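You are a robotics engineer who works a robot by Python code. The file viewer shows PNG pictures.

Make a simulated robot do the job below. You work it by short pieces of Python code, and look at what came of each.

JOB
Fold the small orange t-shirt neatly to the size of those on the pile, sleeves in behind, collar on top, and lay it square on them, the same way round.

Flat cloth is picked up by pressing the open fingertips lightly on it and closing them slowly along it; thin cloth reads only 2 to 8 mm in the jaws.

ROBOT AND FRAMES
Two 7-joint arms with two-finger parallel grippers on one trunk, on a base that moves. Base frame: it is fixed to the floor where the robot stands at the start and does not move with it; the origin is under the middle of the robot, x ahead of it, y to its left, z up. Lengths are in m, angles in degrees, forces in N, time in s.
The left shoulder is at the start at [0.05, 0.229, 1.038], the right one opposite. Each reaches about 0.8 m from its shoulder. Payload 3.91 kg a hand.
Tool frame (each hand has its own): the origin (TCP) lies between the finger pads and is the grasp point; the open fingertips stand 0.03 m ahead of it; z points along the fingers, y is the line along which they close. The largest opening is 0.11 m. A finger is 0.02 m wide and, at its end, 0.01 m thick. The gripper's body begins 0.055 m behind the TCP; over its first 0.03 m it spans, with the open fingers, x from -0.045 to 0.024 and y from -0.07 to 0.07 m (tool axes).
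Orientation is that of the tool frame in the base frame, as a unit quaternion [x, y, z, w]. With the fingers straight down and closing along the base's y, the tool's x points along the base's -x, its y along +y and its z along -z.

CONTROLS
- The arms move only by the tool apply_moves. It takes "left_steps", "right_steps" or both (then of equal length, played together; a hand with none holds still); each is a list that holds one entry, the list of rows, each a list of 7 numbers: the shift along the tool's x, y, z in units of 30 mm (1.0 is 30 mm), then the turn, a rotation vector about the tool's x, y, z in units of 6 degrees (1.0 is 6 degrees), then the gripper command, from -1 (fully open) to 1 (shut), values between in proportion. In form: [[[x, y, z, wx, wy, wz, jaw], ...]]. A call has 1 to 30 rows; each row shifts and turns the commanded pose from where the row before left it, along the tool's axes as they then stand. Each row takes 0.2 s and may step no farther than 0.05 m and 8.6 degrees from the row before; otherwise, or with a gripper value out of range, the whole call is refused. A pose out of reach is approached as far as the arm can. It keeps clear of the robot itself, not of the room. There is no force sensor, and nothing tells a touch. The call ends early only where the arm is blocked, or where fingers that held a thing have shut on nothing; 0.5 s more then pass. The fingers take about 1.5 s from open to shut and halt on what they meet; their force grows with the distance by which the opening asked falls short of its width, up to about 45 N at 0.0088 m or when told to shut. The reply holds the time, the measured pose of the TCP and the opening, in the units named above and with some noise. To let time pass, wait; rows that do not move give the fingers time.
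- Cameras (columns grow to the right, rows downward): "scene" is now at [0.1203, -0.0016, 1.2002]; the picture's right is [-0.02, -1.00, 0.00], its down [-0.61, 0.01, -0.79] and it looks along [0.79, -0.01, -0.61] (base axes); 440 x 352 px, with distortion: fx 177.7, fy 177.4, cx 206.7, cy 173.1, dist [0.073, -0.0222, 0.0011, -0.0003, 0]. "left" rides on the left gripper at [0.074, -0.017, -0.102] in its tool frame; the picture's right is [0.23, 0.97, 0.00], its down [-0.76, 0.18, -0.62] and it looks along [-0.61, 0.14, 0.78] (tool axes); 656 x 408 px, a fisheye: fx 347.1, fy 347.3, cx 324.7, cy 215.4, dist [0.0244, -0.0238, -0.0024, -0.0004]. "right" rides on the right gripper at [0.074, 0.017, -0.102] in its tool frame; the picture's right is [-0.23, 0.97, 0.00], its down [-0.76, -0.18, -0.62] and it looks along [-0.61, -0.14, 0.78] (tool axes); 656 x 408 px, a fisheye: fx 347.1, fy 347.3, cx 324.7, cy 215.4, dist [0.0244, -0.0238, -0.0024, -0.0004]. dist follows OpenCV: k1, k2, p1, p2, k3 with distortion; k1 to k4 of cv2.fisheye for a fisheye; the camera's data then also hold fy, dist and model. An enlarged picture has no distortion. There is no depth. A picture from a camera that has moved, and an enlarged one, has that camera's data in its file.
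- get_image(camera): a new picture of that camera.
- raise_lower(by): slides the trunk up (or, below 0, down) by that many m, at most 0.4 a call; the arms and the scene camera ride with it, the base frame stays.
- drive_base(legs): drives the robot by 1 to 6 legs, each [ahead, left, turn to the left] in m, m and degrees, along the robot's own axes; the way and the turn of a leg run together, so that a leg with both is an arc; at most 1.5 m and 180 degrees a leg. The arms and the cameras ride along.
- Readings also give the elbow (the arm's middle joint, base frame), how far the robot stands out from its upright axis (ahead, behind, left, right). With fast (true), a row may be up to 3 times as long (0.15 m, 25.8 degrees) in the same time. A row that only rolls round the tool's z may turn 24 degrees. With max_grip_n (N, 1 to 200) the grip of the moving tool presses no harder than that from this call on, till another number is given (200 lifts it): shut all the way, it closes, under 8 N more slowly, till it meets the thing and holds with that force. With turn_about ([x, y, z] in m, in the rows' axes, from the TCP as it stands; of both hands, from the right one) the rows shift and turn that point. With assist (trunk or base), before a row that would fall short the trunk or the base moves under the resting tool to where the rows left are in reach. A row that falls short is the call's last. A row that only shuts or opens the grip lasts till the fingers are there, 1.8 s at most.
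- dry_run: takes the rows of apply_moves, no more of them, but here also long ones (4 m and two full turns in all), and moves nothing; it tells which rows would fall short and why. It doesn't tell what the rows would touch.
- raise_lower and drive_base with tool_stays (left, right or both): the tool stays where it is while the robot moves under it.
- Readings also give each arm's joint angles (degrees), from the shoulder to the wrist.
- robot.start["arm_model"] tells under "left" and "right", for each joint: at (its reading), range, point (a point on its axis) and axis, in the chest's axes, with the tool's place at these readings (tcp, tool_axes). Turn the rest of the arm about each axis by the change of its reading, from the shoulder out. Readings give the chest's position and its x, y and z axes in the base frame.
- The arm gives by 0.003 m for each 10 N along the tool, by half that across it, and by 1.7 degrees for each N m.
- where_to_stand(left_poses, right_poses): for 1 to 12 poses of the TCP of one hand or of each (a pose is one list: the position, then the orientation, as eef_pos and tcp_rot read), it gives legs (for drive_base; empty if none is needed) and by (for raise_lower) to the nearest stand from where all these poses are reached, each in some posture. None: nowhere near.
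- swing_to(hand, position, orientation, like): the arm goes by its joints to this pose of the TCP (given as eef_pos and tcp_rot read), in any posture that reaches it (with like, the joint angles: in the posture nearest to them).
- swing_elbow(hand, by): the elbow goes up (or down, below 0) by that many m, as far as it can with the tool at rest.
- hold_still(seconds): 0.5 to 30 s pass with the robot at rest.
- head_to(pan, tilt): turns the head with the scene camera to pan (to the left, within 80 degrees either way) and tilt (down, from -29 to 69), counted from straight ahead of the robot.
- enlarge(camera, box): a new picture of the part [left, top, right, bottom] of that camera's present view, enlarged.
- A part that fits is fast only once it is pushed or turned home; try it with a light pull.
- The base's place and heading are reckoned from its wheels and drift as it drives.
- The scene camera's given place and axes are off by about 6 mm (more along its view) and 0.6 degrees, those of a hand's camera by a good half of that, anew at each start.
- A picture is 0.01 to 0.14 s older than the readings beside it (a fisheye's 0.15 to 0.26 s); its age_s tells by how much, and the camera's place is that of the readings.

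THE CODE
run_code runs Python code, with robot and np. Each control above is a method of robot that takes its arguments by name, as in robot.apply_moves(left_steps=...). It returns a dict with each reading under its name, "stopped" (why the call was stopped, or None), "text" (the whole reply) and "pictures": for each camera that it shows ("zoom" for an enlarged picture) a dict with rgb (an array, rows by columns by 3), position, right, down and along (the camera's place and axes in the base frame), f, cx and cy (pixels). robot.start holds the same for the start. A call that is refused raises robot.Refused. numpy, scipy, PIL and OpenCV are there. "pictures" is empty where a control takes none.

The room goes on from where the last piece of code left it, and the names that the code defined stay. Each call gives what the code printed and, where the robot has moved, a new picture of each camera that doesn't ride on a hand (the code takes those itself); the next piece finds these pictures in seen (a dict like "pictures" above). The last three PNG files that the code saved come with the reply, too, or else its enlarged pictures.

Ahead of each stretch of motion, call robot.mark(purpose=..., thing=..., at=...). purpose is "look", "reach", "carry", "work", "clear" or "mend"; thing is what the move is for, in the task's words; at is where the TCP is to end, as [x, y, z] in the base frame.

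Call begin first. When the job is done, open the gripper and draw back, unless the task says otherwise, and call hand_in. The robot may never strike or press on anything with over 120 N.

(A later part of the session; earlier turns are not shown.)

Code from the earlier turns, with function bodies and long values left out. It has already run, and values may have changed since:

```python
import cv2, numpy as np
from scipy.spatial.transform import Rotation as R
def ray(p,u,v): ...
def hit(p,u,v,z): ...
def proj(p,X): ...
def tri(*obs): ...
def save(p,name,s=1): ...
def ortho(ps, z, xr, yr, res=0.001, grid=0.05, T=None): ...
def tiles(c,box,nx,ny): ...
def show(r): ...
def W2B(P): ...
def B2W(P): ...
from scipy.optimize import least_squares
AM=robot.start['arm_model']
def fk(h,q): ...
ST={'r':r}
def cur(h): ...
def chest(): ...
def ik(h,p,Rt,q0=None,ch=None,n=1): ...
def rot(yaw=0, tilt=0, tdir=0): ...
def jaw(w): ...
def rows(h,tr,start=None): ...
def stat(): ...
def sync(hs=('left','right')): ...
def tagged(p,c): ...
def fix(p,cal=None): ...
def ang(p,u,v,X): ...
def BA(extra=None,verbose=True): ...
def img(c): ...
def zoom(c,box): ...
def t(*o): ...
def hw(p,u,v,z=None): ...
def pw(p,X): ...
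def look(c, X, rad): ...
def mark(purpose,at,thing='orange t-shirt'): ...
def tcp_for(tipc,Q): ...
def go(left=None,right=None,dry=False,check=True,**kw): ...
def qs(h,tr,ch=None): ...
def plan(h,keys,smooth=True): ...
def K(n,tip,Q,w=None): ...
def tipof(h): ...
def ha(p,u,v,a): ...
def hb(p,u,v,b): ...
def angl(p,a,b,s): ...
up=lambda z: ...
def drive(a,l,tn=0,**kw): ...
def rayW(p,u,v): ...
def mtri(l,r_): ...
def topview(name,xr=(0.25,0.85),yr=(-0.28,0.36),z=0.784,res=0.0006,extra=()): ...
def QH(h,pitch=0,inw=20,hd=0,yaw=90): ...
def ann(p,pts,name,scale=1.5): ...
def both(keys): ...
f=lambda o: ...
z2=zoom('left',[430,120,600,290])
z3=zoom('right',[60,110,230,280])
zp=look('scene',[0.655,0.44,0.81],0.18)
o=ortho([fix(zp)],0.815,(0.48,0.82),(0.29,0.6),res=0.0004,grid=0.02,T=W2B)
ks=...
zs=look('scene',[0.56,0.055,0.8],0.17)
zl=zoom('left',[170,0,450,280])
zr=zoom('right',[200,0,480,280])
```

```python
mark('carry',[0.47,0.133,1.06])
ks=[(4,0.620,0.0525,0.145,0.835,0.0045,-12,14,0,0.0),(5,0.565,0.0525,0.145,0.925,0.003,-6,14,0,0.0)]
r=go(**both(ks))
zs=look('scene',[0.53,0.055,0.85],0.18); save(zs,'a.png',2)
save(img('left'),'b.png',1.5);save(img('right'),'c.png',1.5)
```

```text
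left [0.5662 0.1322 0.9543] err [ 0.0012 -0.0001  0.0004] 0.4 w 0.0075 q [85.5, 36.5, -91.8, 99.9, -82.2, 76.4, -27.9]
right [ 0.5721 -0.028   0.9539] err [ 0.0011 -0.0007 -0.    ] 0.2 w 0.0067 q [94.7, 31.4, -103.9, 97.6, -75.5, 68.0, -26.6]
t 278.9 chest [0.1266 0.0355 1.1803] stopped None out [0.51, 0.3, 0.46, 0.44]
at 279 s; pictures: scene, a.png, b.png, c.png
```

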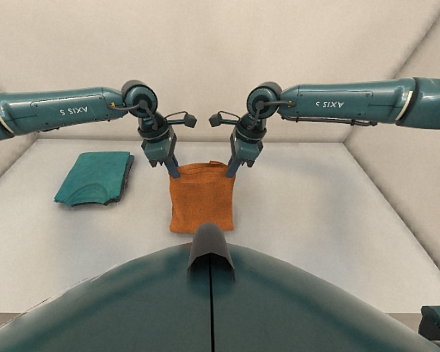

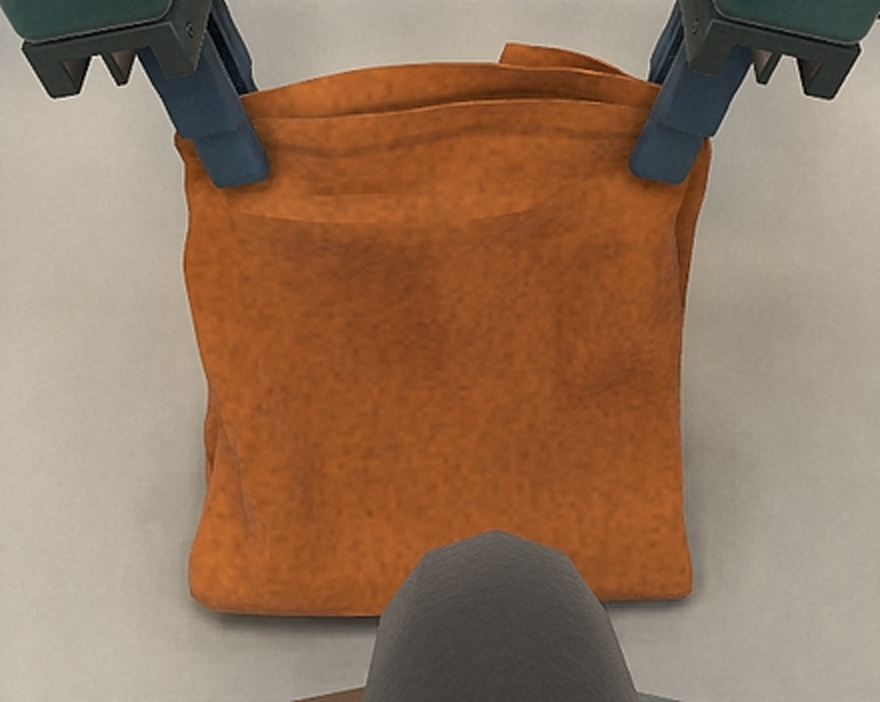

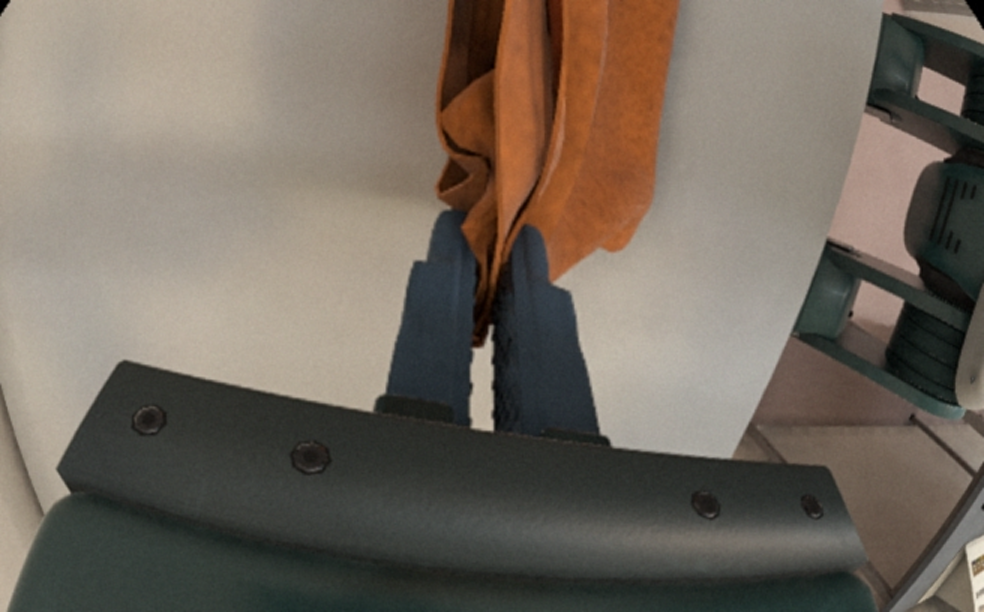

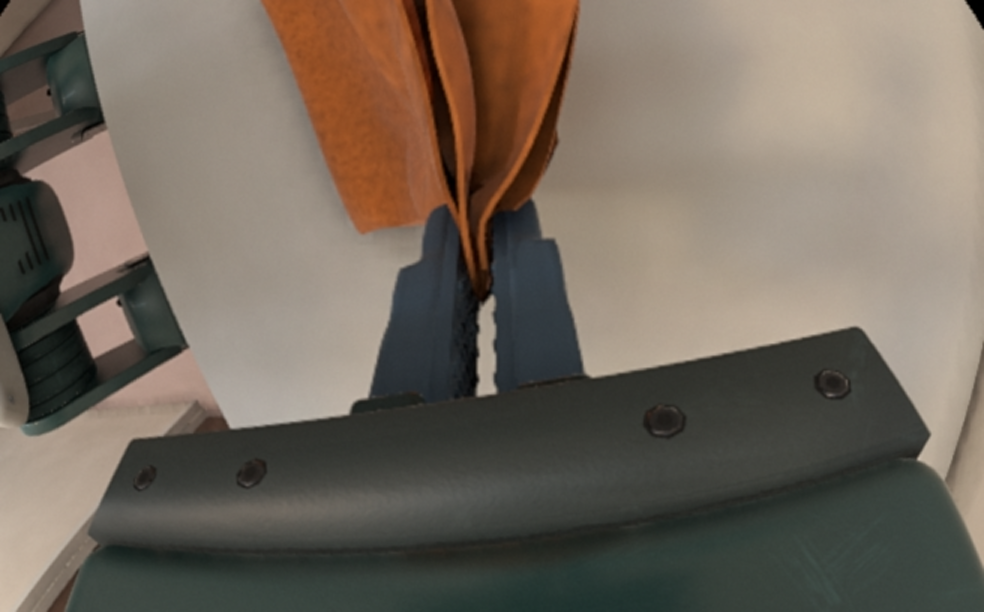

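```python
HD=5.3
uP=np.array([np.cos(np.radians(HD)),np.sin(np.radians(HD)),0]);vP=np.array([-uP[1],uP[0],0])
P0=np.array([0.588,0.432,0])
def pk(h,s,z,pitch,inw=14,sp=0.145,lat=0,ds=0.003):
    sg=1 if h=='left' else -1
    return P0+uP*(s+sg*ds)+vP*(lat+sg*sp/2)+[0,0,z],QH(h,pitch,inw,HD)
def ik2(h,p,Rt,c,hd,q0):
    Rc=R.from_euler('z',hd,degrees=True).as_matrix();c=np.array(c)
    pl_=Rc.T@(np.array(p)-c);Rl=Rc.T@Rt
    rg=np.array(AM[h]['range']);lo,hi=rg[:,0]+2,rg[:,1]-2;q0=np.clip(q0,lo+.1,hi-.1)
    def f(q):
        P,Q,_=fk(h,q);return np.r_[(P-pl_)*100,R.from_matrix(Rl.T@Q).as_rotvec()*20,(q-q0)*0.001]
    s=least_squares(f,q0,bounds=(lo,hi),max_nfev=60)
    pts=fk(h,s.x)[2]
    sh,wr=pts[1],pts[5];el=pts[3]
    ax=(wr-sh)/np.linalg.norm(wr-sh);m=sh+ax*((el-sh)@ax);rad=np.linalg.norm(el-m)
    axW=Rc@ax;worst=(c+Rc@m)[1]+rad*np.sqrt(1-axW[1]**2)
    return s.x,np.linalg.norm(s.fun[:3])/100,c+Rc@el,worst,np.linalg.norm(wr-sh)
for c,hd in(([0.115,0.175,1.179],13),([0.11,0.18,1.179],18)):
  print(c,hd)
  for h in('left','right'):
    q=np.array(ST['r'][h+'_joint angles'])
    for s,z,pi in((0.0,1.04,15),(0.17,1.04,25),(0.17,1.0,25),(0.10,0.97,30),(0.04,0.91,40),(0.0,0.835,50),(-0.06,0.87,50)):
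        tip,Q=pk(h,s,z,pi);q,e,el,wb,d=ik2(h,tcp_for(tip,Q),Q,c,hd,q)
        print(h,tip.round(3),q.round(0),round(e,3),'elbow',el.round(2),'worst b',round(wb,3),'d',round(d,3))
```

```text
[0.115, 0.175, 1.179] 13
left [0.584 0.504 1.04 ] [ 95.  53. -84.  95. -83.  79. -57.] 0.0 elbow [0.26 0.68 1.2 ] worst b 0.683 d 0.441
left [0.754 0.52  1.04 ] [ 93.  27. -84.  49. -85.  70. -79.] 0.0 elbow [0.36 0.59 1.2 ] worst b 0.594 d 0.571
left [0.754 0.52  1.   ] [ 89.  28. -84.  51. -86.  66. -79.] 0.0 elbow [0.36 0.6  1.18] worst b 0.597 d 0.568
left [0.684 0.514 0.97 ] [ 85.  45. -86.  83. -96.  57. -63.] 0.0 elbow [0.29 0.66 1.16] worst b 0.663 d 0.484
left [0.624 0.508 0.91 ] [  72.   58.  -87.  103. -119.   41.  -48.] 0.0 elbow [0.22 0.69 1.13] worst b 0.695 d 0.409
left [0.584 0.504 0.835] [  47.   61.  -77.  108. -156.   29.  -29.] 0.0 elbow [0.18 0.69 1.07] worst b 0.699 d 0.391
left [0.525 0.499 0.87 ] [  44.   72.  -75.  123. -160.   33.  -23.] 0.0 elbow [0.13 0.71 1.1 ] worst b 0.715 d 0.325
right [0.592 0.36  1.04 ] [ 108.    9. -100.   86.  -85.   68.   -6.] 0.0 elbow [0.51 0.   1.27] worst b 0.272 d 0.475
right [0.761 0.375 1.04 ] [ 100.   -3. -101.   43.  -86.   64.  -37.] 0.0 elbow [0.5  0.07 1.23] worst b 0.217 d 0.582
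right [0.761 0.375 1.   ] [  97.   -3. -103.   45.  -88.   60.  -35.] 0.0 elbow [0.51 0.07 1.21] worst b 0.219 d 0.579
right [0.691 0.369 0.97 ] [  99.    5. -108.   75. -105.   56.   -8.] 0.0 elbow [0.52 0.02 1.22] worst b 0.264 d 0.508
right [0.632 0.363 0.91 ] [  93.    6. -113.   92. -134.   61.   19.] 0.0 elbow [0.52 0.02 1.19] worst b 0.274 d 0.452
right [0.592 0.36  0.835] [  82.    1. -121.   94. -157.   70.   35.] 0.0 elbow [0.51 0.05 1.13] worst b 0.274 d 0.445
right [0.532 0.354 0.87 ] [  85.   -1. -119.  106. -155.   82.   38.] 0.0 elbow [0.51 0.05 1.14] worst b 0.267 d 0.399
[0.11, 0.18, 1.179] 18
left [0.584 0.504 1.04 ] [ 95.  43. -85.  89. -83.  78. -59.] 0.0 elbow [0.25 0.67 1.2 ] worst b 0.675 d 0.464
left [0.754 0.52  1.04 ] [ 93.  14. -83.  35. -83.  71. -86.] 0.0 elbow [0.36 0.56 1.2 ] worst b 0.56 d 0.594
left [0.754 0.52  1.   ] [ 90.  15. -84.  36. -84.  67. -86.] 0.0 elbow [0.36 0.56 1.18] worst b 0.564 d 0.592
left [0.684 0.514 0.97 ] [ 85.  35. -86.  75. -95.  57. -66.] 0.0 elbow [0.29 0.65 1.16] worst b 0.65 d 0.507
left [0.624 0.508 0.91 ] [  73.   49.  -87.   98. -118.   43.  -51.] 0.0 elbow [0.22 0.69 1.12] worst b 0.689 d 0.431
left [0.584 0.504 0.835] [  50.   53.  -78.  103. -150.   31.  -37.] 0.0 elbow [0.17 0.69 1.05] worst b 0.695 d 0.41
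left [0.525 0.499 0.87 ] [  48.   63.  -76.  119. -154.   35.  -31.] 0.0 elbow [0.12 0.71 1.08] worst b 0.714 d 0.343
right [0.592 0.36  1.04 ] [ 108.   16. -101.   91.  -86.   69.   -4.] 0.0 elbow [0.52 0.   1.27] worst b 0.288 d 0.456
right [0.761 0.375 1.04 ] [ 102.    7. -102.   54.  -88.   63.  -32.] 0.0 elbow [0.52 0.05 1.24] worst b 0.245 d 0.563
right [0.761 0.375 1.   ] [  98.    7. -104.   55.  -91.   60.  -30.] 0.0 elbow [0.53 0.05 1.22] worst b 0.247 d 0.56
right [0.691 0.369 0.97 ] [ 100.   14. -108.   81. -108.   58.   -4.] 0.0 elbow [0.53 0.02 1.22] worst b 0.282 d 0.489
right [0.632 0.363 0.91 ] [  93.   13. -112.   97. -136.   64.   21.] 0.0 elbow [0.54 0.02 1.19] worst b 0.288 d 0.433
right [0.592 0.36  0.835] [  82.    8. -120.   99. -159.   73.   36.] 0.0 elbow [0.53 0.05 1.12] worst b 0.288 d 0.428
right [0.532 0.354 0.87 ] [  84.    6. -118.  110. -157.   86.   39.] 0.0 elbow [0.52 0.06 1.13] worst b 0.279 d 0.382
at 279 s; pictures: none, as the robot has not moved
```

```python
mark('carry',[0.51,0.30,1.075])
ks=[(4,0.52,0.0525,0.145,0.975,0.003,2,14,0,0.0),(5,0.51,0.0525,0.145,1.045,0.003,10,14,0,0.0)]
r=go(**both(ks))
r=drive(-0.025,0.125,14)
print(r['robot x, y, heading'],tipof('left'),tipof('right'),B2W(r['left_elbow']))
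zs=look('scene',[0.58,0.36,0.85],0.3); save(zs,'a.png',2)
save(img('left'),'b.png',1.5);save(img('right'),'c.png',1.5)
```

```text
left [0.5025 0.1322 1.0734] err [ 0.0005 -0.0001 -0.0003] 0.3 w 0.0075 q [101.0, 44.2, -86.1, 124.8, -84.4, 79.5, -9.8]
right [ 0.509  -0.0272  1.0736] err [ 0.0011  0.0001 -0.0001] 0.2 w 0.0067 q [112.2, 38.4, -98.5, 122.0, -80.4, 70.5, -7.4]
t 281.6 chest [0.1262 0.0358 1.1783] stopped None out [0.43, 0.3, 0.49, 0.47]
left [0.4271 0.3394 1.0734] err [0. 0. 0.] 0.0 w 0.0075 q [100.9, 44.2, -86.1, 124.7, -84.4, 79.5, -9.9]
right [0.4715 0.1864 1.0738] err [0. 0. 0.] 0.0 w 0.0067 q [112.2, 38.4, -98.5, 121.9, -80.4, 70.6, -7.4]
t 283.7 chest [0.0847 0.1563 1.1783] stopped None out [0.43, 0.3, 0.49, 0.47]
[0.3647, 0.2306, 7.4] [0.4337 0.3335 1.0447] [0.4746 0.1946 1.0451] [0.2501 0.6444 1.2249]
at 284 s; pictures: scene, a.png, b.png, c.png
```

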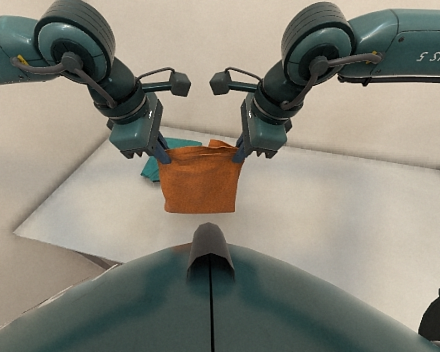

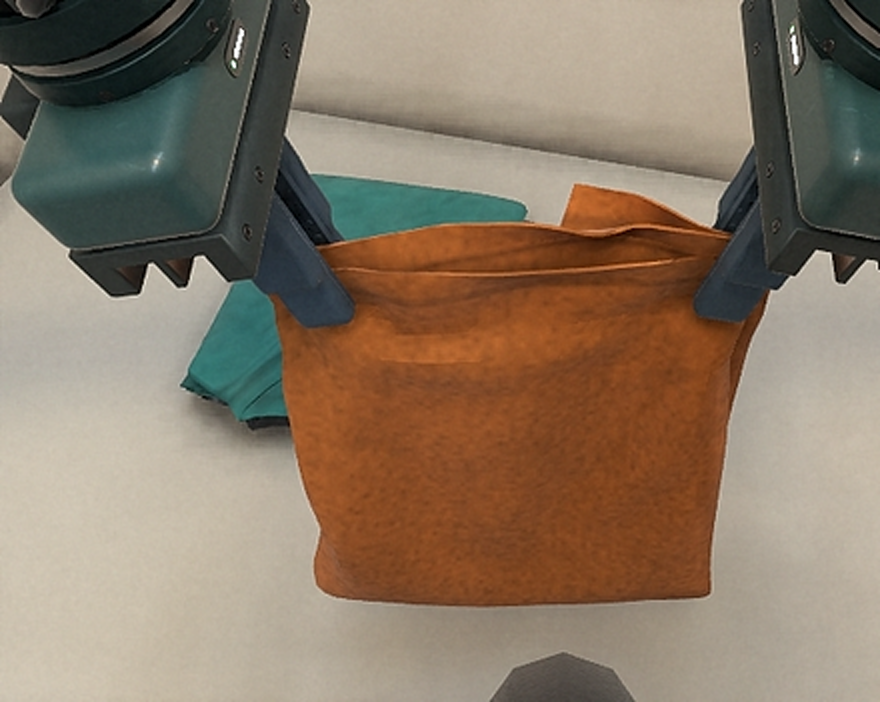

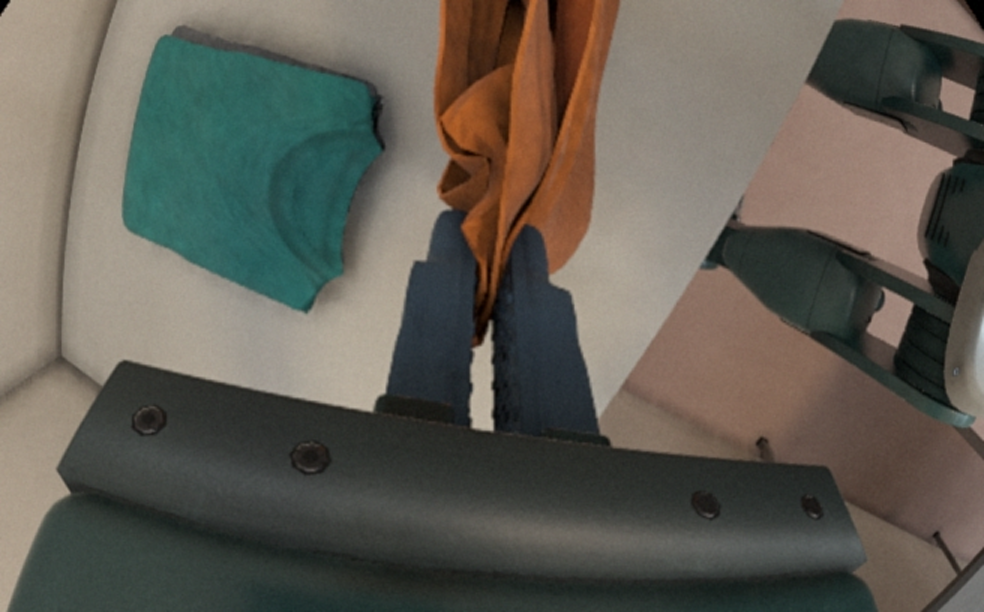

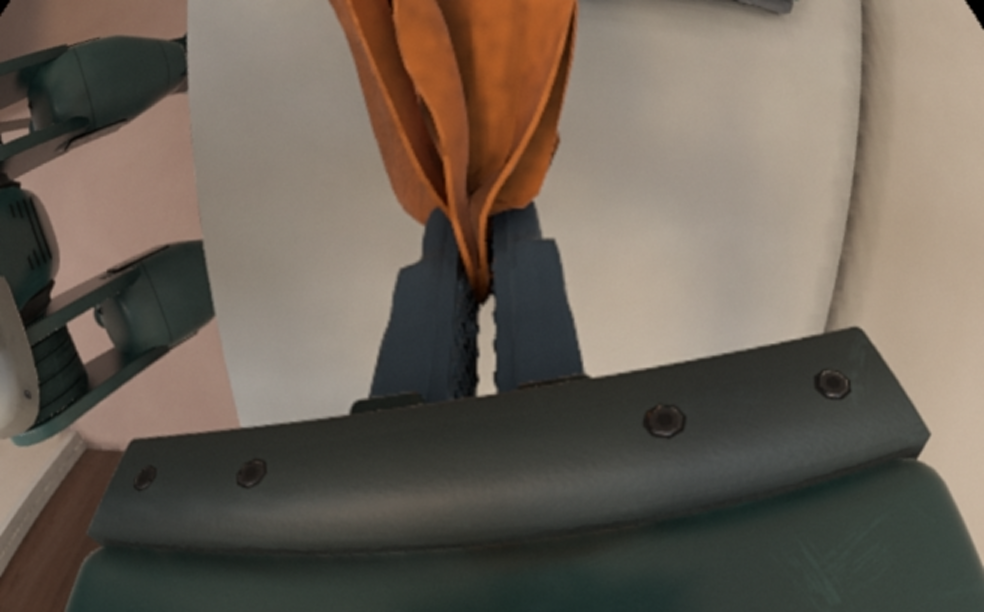

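```python
zl=zoom('left',[60,0,280,220]);save(zl,'b.png',1)
zs=look('scene',[0.6,0.47,0.81],0.13); save(zs,'c.png',2)
pl=img('left')
o=ortho([fix(zl)],0.815,(0.48,0.82),(0.29,0.6),res=0.0004,grid=0.02,T=W2B);save(o,'a.png')
c=chest()[0]
for h in('left','right'):
    q=np.array(ST['r'][h+'_joint angles'])
    for s,z,pi in((0.0,1.04,20),(0.16,1.04,35),(0.16,1.0,35),(0.10,0.97,38),(0.04,0.91,44),(0.0,0.835,50),(-0.05,0.87,50)):
        tip,Q=pk(h,s,z,pi);q,e,el,wb,d=ik2(h,tcp_for(tip,Q),Q,c,14.55,q)
        print(h,tip.round(3),q.round(0),round(e,3),'elbow',el.round(2),'worst b',round(wb,3),'d',round(d,3))
```

```text
left [0.584 0.504 1.04 ] [ 95.  49. -86.  89. -85.  74. -62.] 0.0 elbow [0.23 0.66 1.2 ] worst b 0.66 d 0.464
left [0.744 0.519 1.04 ] [ 91.  28. -83.  51. -87.  59. -82.] 0.0 elbow [0.32 0.58 1.19] worst b 0.585 d 0.569
left [0.744 0.519 1.   ] [ 87.  28. -84.  51. -88.  55. -83.] 0.0 elbow [0.32 0.59 1.17] worst b 0.586 d 0.567
left [0.684 0.514 0.97 ] [ 83.  42. -87.  77. -98.  48. -68.] 0.0 elbow [0.26 0.64 1.15] worst b 0.64 d 0.502
left [0.624 0.508 0.91 ] [  72.   53.  -87.   95. -118.   36.  -53.] 0.0 elbow [0.2  0.67 1.12] worst b 0.669 d 0.441
left [0.584 0.504 0.835] [  52.   56.  -79.   99. -145.   26.  -40.] 0.0 elbow [0.16 0.67 1.07] worst b 0.674 d 0.426
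left [0.535 0.5   0.87 ] [  50.   66.  -76.  113. -148.   31.  -35.] 0.0 elbow [0.12 0.69 1.09] worst b 0.691 d 0.368
right [0.592 0.36  1.04 ] [ 108.    7. -102.   81.  -89.   67.   -7.] 0.0 elbow [0.48 0.   1.27] worst b 0.255 d 0.489
right [0.751 0.374 1.04 ] [ 101.   -2. -106.   48.  -95.   56.  -29.] 0.0 elbow [0.48 0.05 1.23] worst b 0.213 d 0.574
right [0.751 0.374 1.   ] [  97.   -2. -108.   48.  -98.   52.  -27.] 0.0 elbow [0.48 0.05 1.21] worst b 0.214 d 0.573
right [0.691 0.369 0.97 ] [  99.    3. -112.   71. -113.   52.   -3.] 0.0 elbow [0.49 0.02 1.22] worst b 0.247 d 0.519
right [0.632 0.363 0.91 ] [  94.    4. -116.   86. -136.   59.   20.] 0.0 elbow [0.49 0.02 1.19] worst b 0.257 d 0.473
right [0.592 0.36  0.835] [  83.   -0. -122.   87. -155.   65.   34.] 0.0 elbow [0.48 0.04 1.13] worst b 0.257 d 0.469
right [0.542 0.355 0.87 ] [  87.   -0. -119.   99. -152.   75.   36.] 0.0 elbow [0.48 0.04 1.15] worst b 0.255 d 0.427
at 284 s; pictures: b.png, c.png, a.png
```

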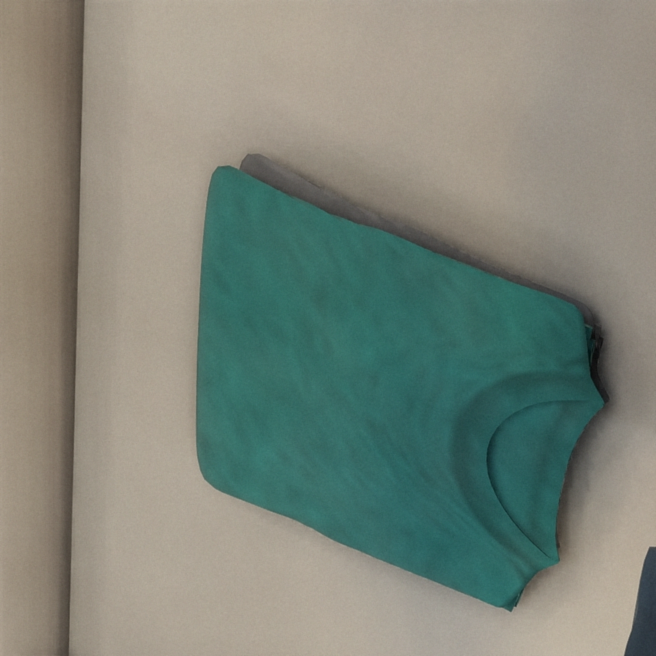

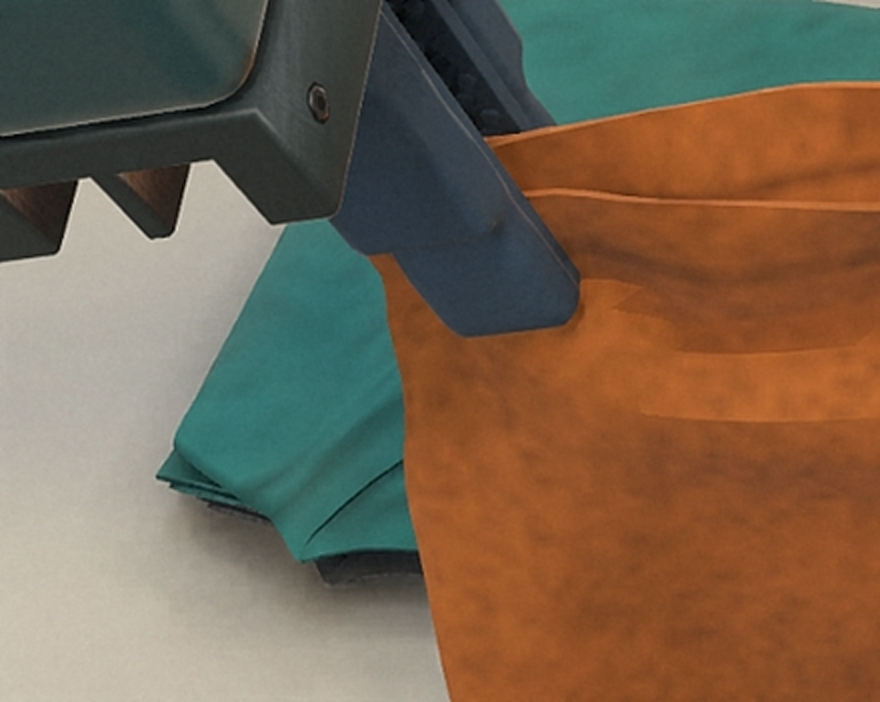

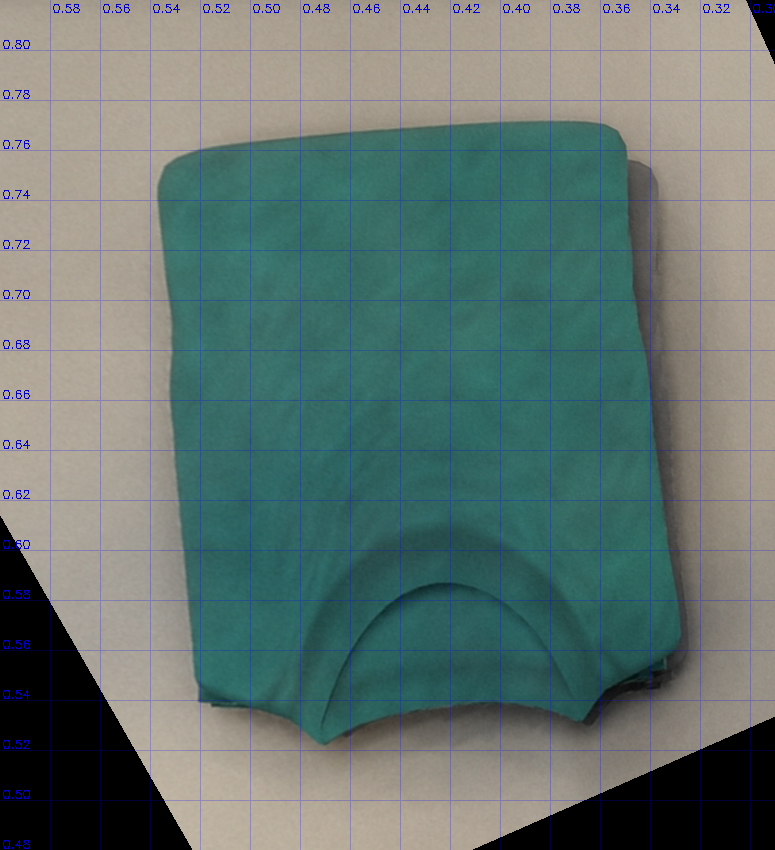

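```python
t((zs,151,280),(zl,559,562))
t((zs,78,239),(zl,511,611))
zs2=look('scene',[0.46,0.265,0.93],0.17); save(zs2,'a.png',2)
zl2=zoom('left',[260,60,440,240]);zr2=zoom('right',[220,40,400,220]);save(zl2,'b.png',1);save(zr2,'c.png',1)
```

```text
[0.5223 0.4742 0.8124] [0.0013 0.0013]
[0.5422 0.5287 0.8049] [0.0019 0.0019]
at 284 s; pictures: a.png, b.png, c.png
```

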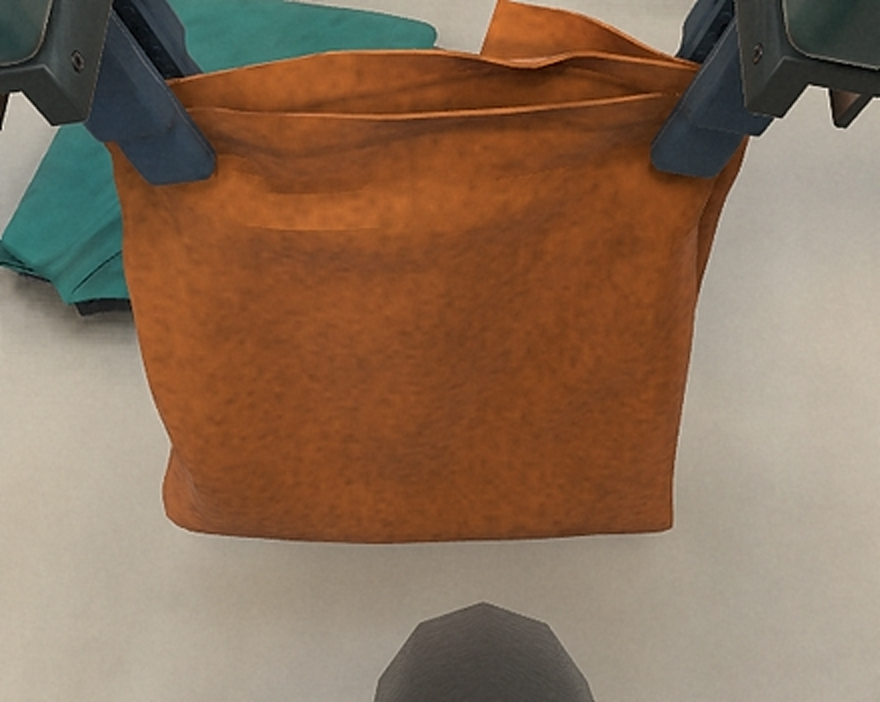

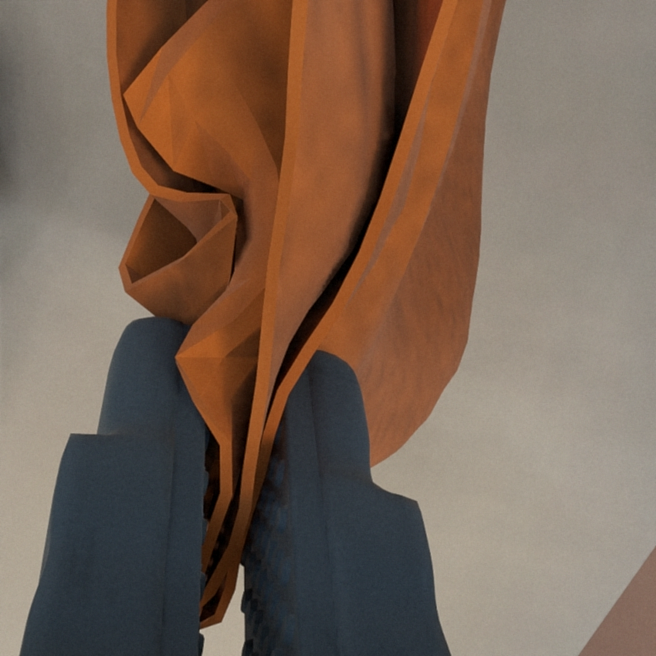

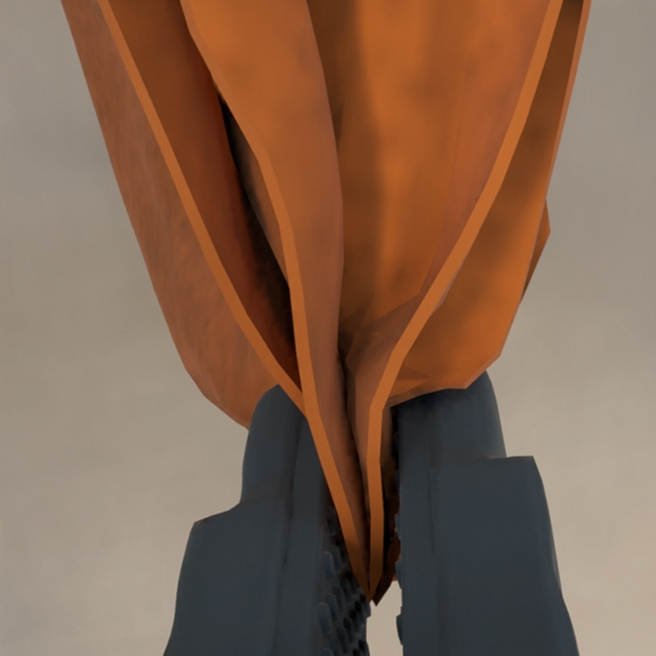

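```python
tl,tr=tipof('left'),tipof('right');mid=(tl+tr)/2
u_=np.array([np.cos(np.radians(14.55)),np.sin(np.radians(14.55)),0]);v_=np.array([-u_[1],u_[0],0])
for nm,u,v in(('BL',84,261),('BM',210,271),('BR',336,264),('L',83,245),('midL',68,165),('midR',346,165),('TL',56,75),('TR',374,75)):
    A=hw(zs2,u,v,1.0);B=hw(zs2,u,v,0.8)
    k=((mid-A)@u_)/((B-A)@u_);X=A+k*(B-A);print(nm,round((X-mid)@v_,3),round(X[2]-mid[2],3))
```

```text
BL 0.12 -0.233
BM 0.01 -0.249
BR -0.101 -0.233
L 0.116 -0.205
midL 0.108 -0.093
midR -0.089 -0.089
TL 0.099 -0.002
TR -0.092 0.002
at 284 s; pictures: none, as the robot has not moved
```

```python
P0=np.array([0.588,0.429,0])
def pkeys(ks,lat=-0.003):
    out={}
    for h in('left','right'):
        out[h]=[]
        for n,s,z,pi,w in ks:
            tip,Q=pk(h,s,z,pi,lat=lat,ds=-0.003);out[h].append(K(n,tip,Q,w))
    return out
mark('carry',pk('left',0.16,1.06,30)[0])
r=go(**pkeys([(15,0.16,1.035,30,0.0)]))
print(B2W(r['left_elbow']))
zs=look('scene',[0.70,0.44,0.88],0.24); save(zs,'a.png',2)
save(img('left'),'b.png',1.5);save(img('right'),'c.png',1.5)
```

```text
left [0.7229 0.5188 1.0607] err [0.0002 0.0002 0.0005] 0.4 w 0.0072 q [91.0, 25.0, -82.1, 46.9, -87.0, 64.6, -82.7]
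right [0.7439 0.3609 1.0597] err [ 0.0004  0.0006 -0.0005] 0.1 w 0.0067 q [97.9, -4.8, -100.4, 37.9, -91.6, 60.0, -38.6]
t 288.3 chest [0.0845 0.1571 1.1791] stopped None out [0.74, 0.3, 0.4, 0.3]
[0.3277 0.5724 1.1869]
at 289 s; pictures: scene, a.png, b.png, c.png
```

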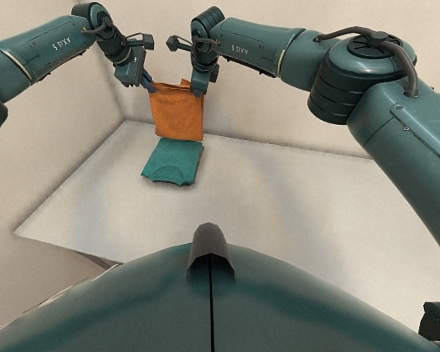

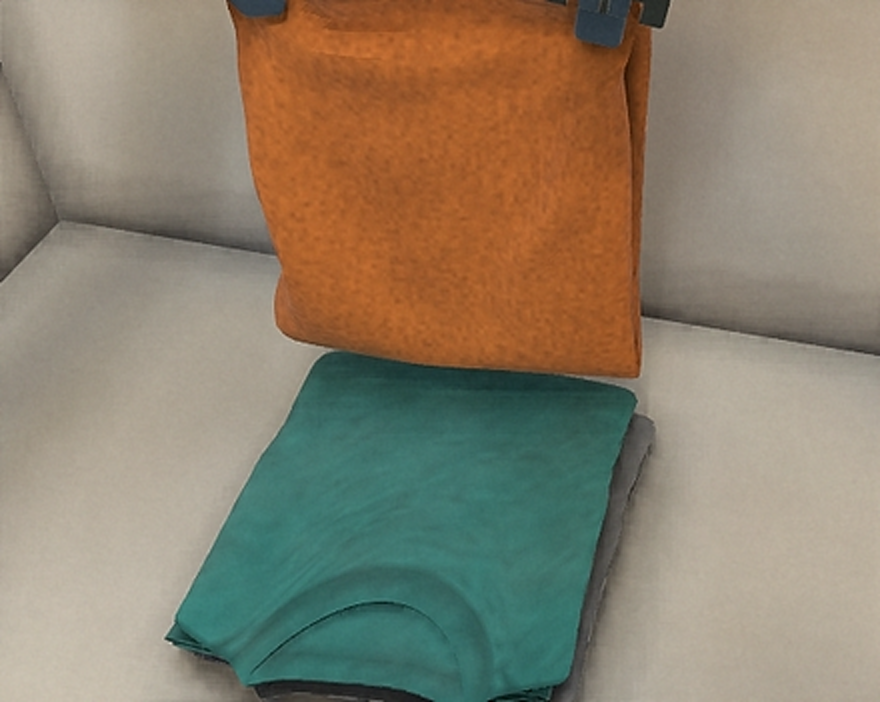

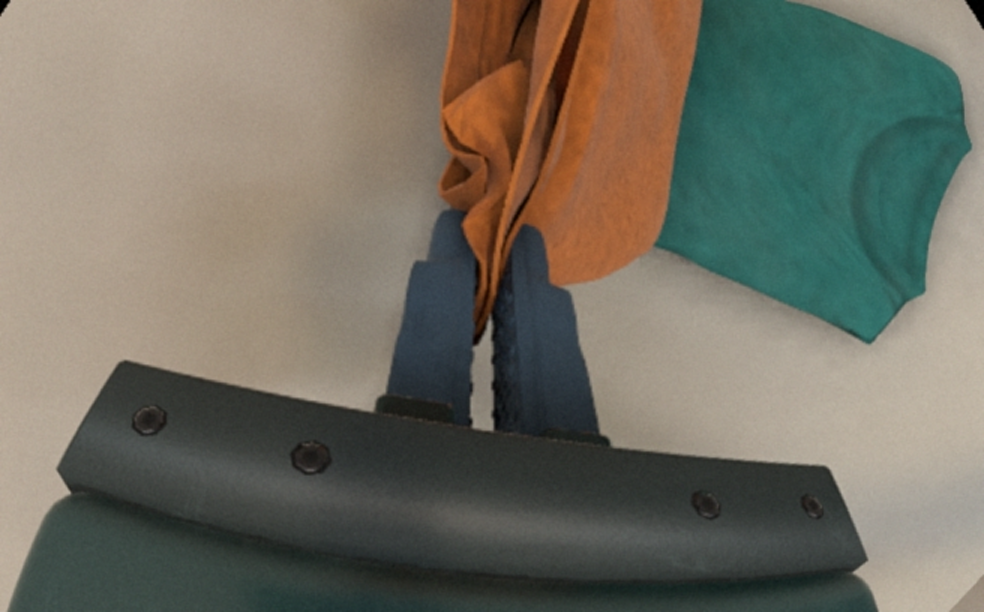

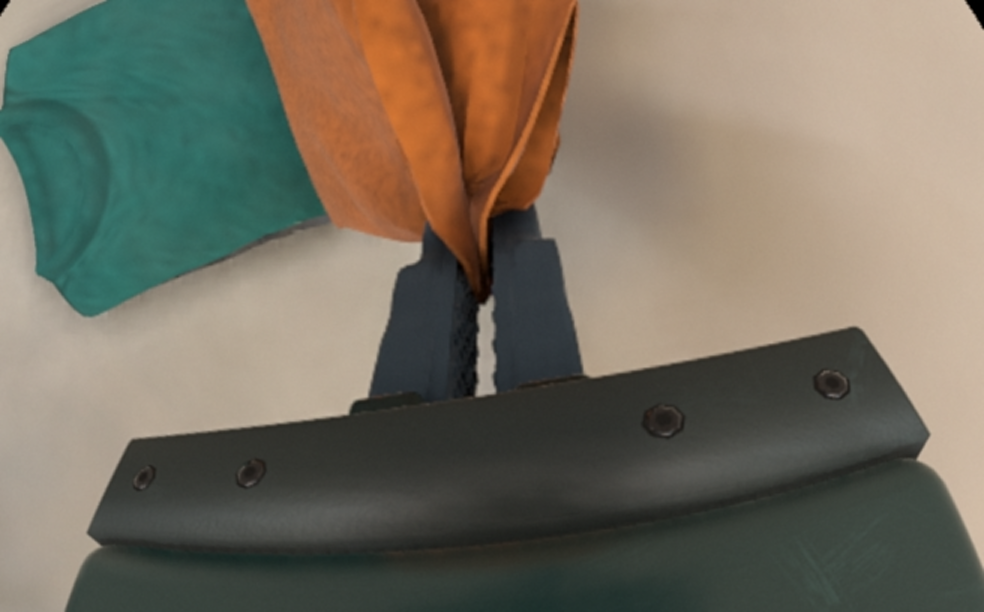

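```python
pl=img('left');pr=img('right')
t((zs,318,187),(pr,335/1.5,225/1.5))
t((zs,141,167),(pl,650/1.5,250/1.5))
print(tipof('left'),tipof('right'))
o=ortho([fix(zs)],0.8125,(0.48,0.82),(0.29,0.6),res=0.0005,grid=0.02,T=W2B)
o1=ortho([fix(pl)],0.8125,(0.48,0.82),(0.29,0.6),res=0.0005,grid=0.02,T=W2B)
o2=ortho([fix(pr)],0.8125,(0.48,0.82),(0.29,0.6),res=0.0005,grid=0.02,T=W2B)
save(o,'a.png');save(o1,'b.png');save(o2,'c.png')
```

```text
[0.7436 0.351  0.8503] [0.0026 0.0026]
[0.7082 0.5296 0.8662] [0.0032 0.0032]
[0.7383 0.513  1.0356] [0.7577 0.3694 1.0345]
at 289 s; pictures: a.png, b.png, c.png
```

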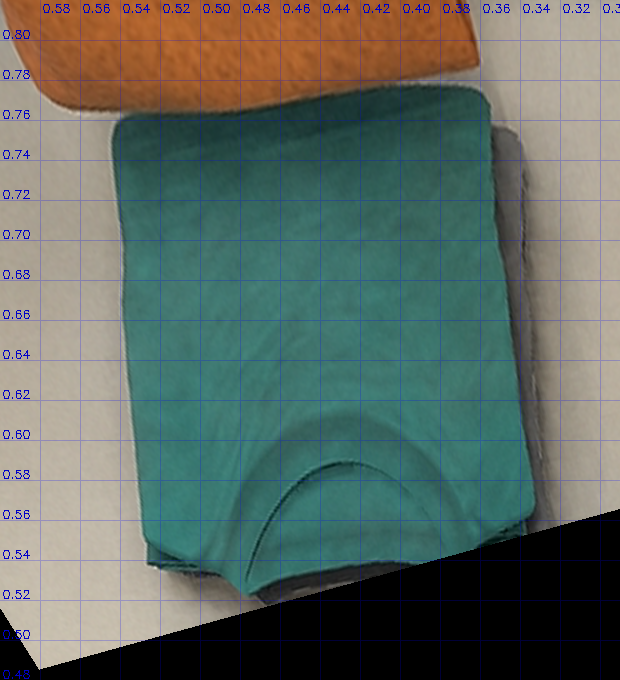

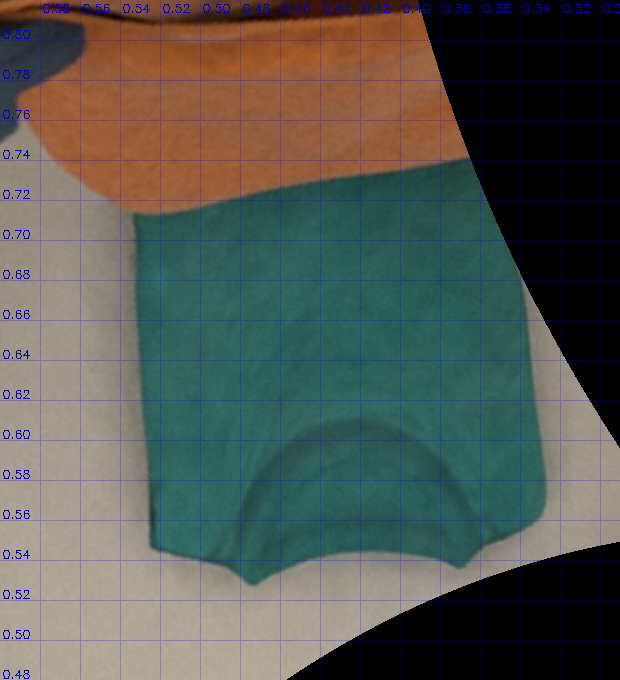

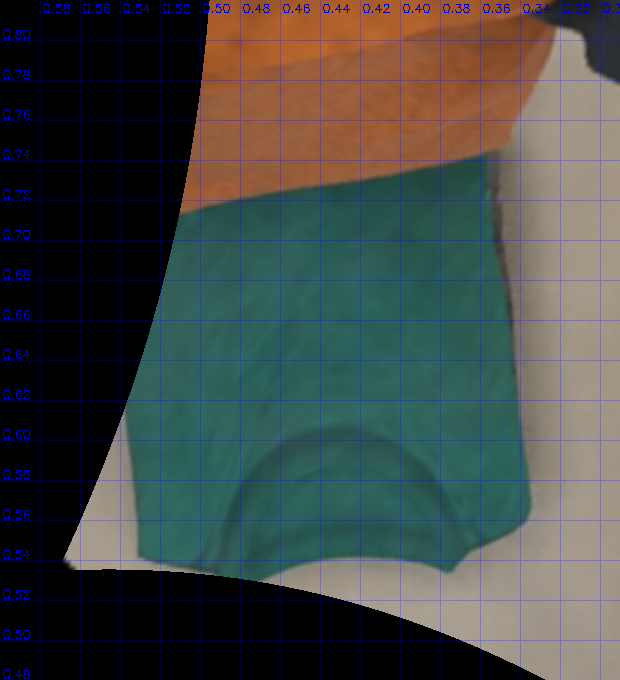

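```python
P0=np.array([0.588,0.432,0])
def pkeys(ks,lat=-0.001,ds=0.003):
    out={}
    for h in('left','right'):
        out[h]=[]
        for n,s,z,pi,w in ks:
            tip,Q=pk(h,s,z,pi,lat=lat,ds=ds);out[h].append(K(n,tip,Q,w))
    return out
mark('carry',pk('left',0.0,0.85,50)[0])
kk=pkeys([(4,0.182,1.022,41,0.0),(3,0.178,0.995,43,0.0),(4,0.135,0.967,45,0.0),(4,0.078,0.927,48,0.0),(4,0.032,0.885,50,0.0)])
r=go(**kk)
print(B2W(r['left_elbow']))
zs=look('scene',[0.68,0.44,0.84],0.2); save(zs,'a.png',2)
pl=img('left');pr=img('right');save(pl,'b.png',1.5);save(pr,'c.png',1.5)
```

```text
left [0.5938 0.5119 0.9047] err [0.0004 0.0003 0.001 ] 0.3 w 0.0072 q [66.5, 55.1, -86.9, 97.5, -133.7, 28.5, -43.1]
right [0.6025 0.3525 0.904 ] err [0.0004 0.0003 0.0003] 0.1 w 0.0067 q [92.3, 0.8, -122.1, 87.4, -146.4, 60.5, 30.6]
t 293.3 chest [0.0844 0.1572 1.1779] stopped None out [0.62, 0.3, 0.54, 0.3]
[0.1874 0.6706 1.1019]
at 294 s; pictures: scene, a.png, b.png, c.png
```

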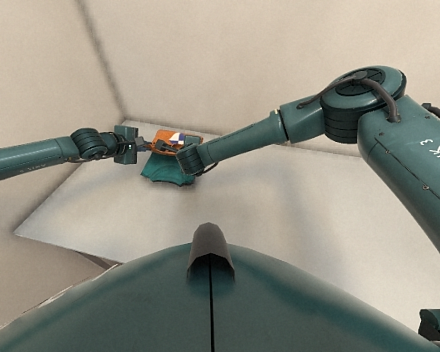

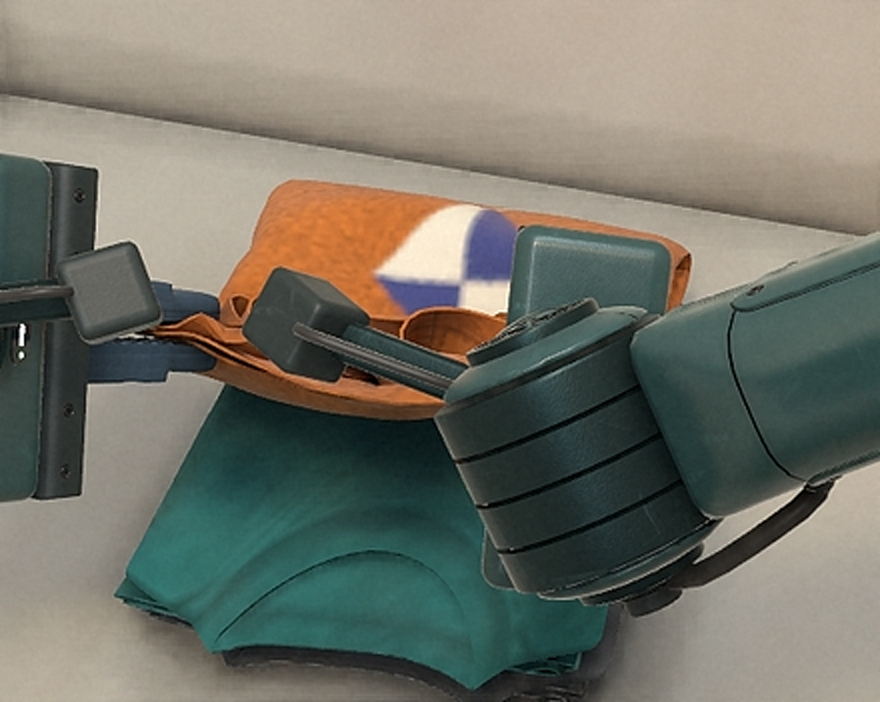

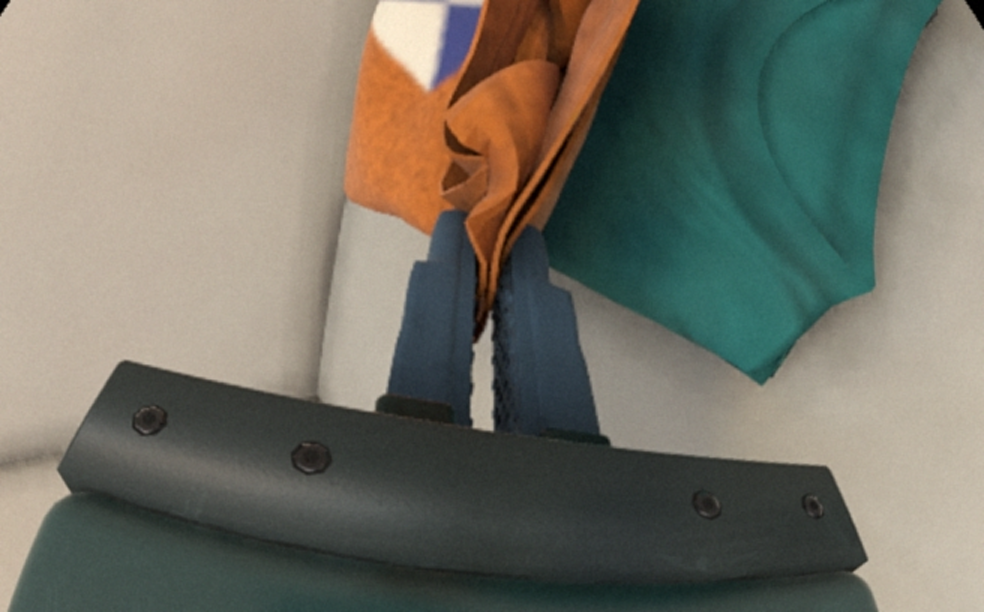

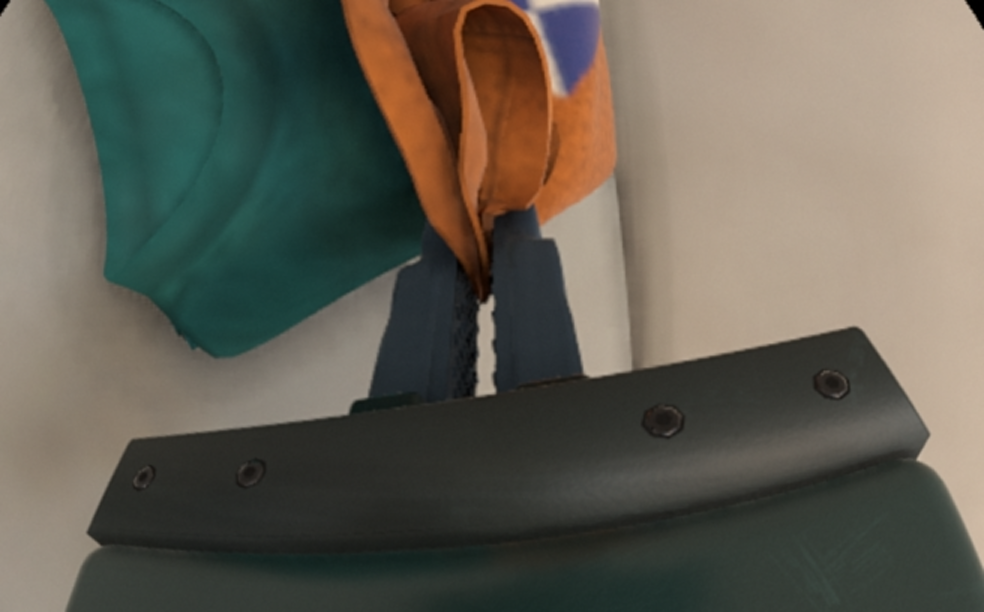

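```python
t((zs,140,92),(pl,346/1.5,195/1.5))
t((zs,344,127),(pr,614/1.5,168/1.5))
for u,v in((140,92),(240,102),(344,127)):print([hw(zs,u,v,z).round(3) for z in(0.83,0.84,0.85)])
print(tipof('left'),tipof('right'))
zl=zoom('left',[200,0,440,240]);zr=zoom('right',[220,0,460,240]);save(zl,'b.png',1);save(zr,'c.png',1)
```

```text
[0.7415 0.5357 0.8622] [0.0028 0.0028]
[0.7918 0.3597 0.8271] [0.0017 0.0017]
[array([0.783, 0.564, 0.83 ]), array([0.771, 0.556, 0.84 ]), array([0.759, 0.548, 0.85 ])]
[array([0.795, 0.464, 0.83 ]), array([0.783, 0.459, 0.84 ]), array([0.771, 0.453, 0.85 ])]
[array([0.786, 0.357, 0.83 ]), array([0.774, 0.354, 0.84 ]), array([0.762, 0.351, 0.85 ])]
[0.6167 0.5067 0.886 ] [0.624  0.3619 0.8853]
at 294 s; pictures: b.png, c.png
```

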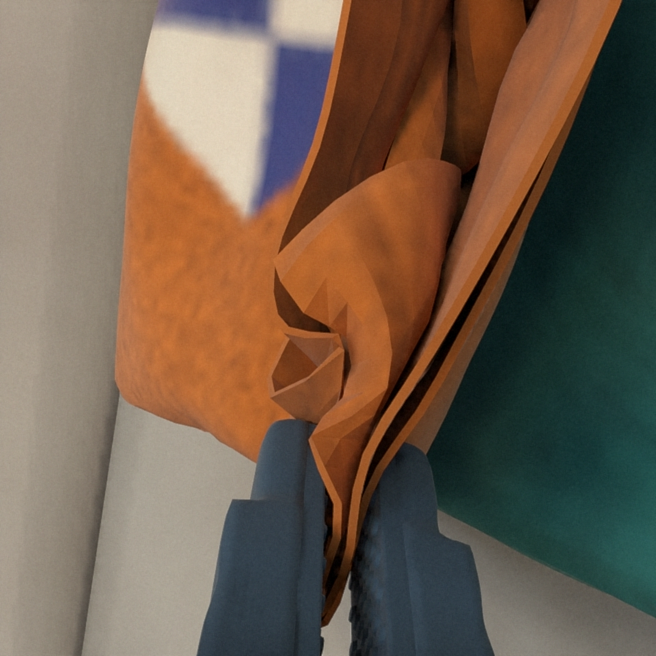

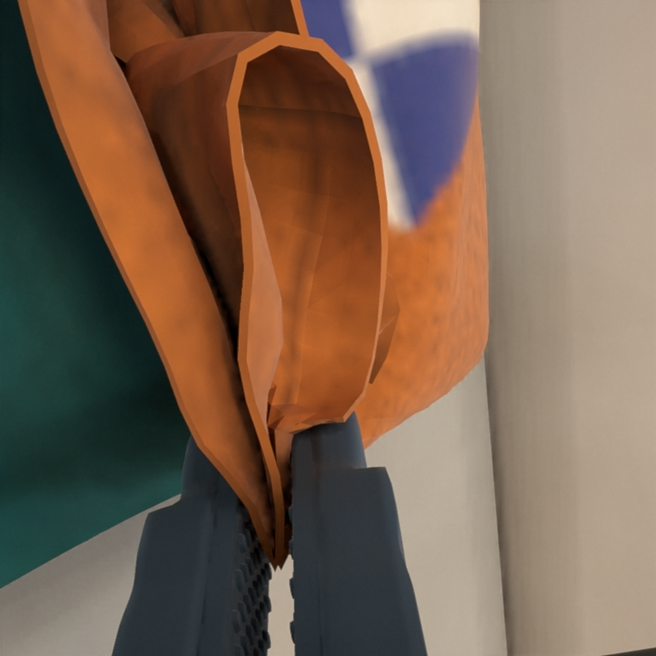

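```python
mark('carry',pk('left',-0.02,0.845,58)[0])
kk=pkeys([(4,0.008,0.850,55,0.0),(4,-0.003,0.829,58,0.0)])
r=go(**kk)
print(B2W(r['left_elbow']))
zs=look('scene',[0.66,0.44,0.83],0.2); save(zs,'a.png',2)
pl=img('left');pr=img('right');save(pl,'b.png',1.5);save(pr,'c.png',1.5)
```

```text
left [0.5573 0.5083 0.8458] err [0.0011 0.0002 0.0014] 0.7 w 0.0075 q [37.5, 55.2, -65.6, 99.3, -163.0, 21.1, -33.3]
right [0.5655 0.349  0.8449] err [0.0006 0.0002 0.0005] 0.4 w 0.0067 q [82.9, -3.9, -128.2, 86.9, -162.3, 70.2, 41.8]
t 295.8 chest [0.0843 0.1571 1.1778] stopped None out [0.58, 0.3, 0.54, 0.3]
[0.1347 0.6582 1.03  ]
at 297 s; pictures: scene, a.png, b.png, c.png
```

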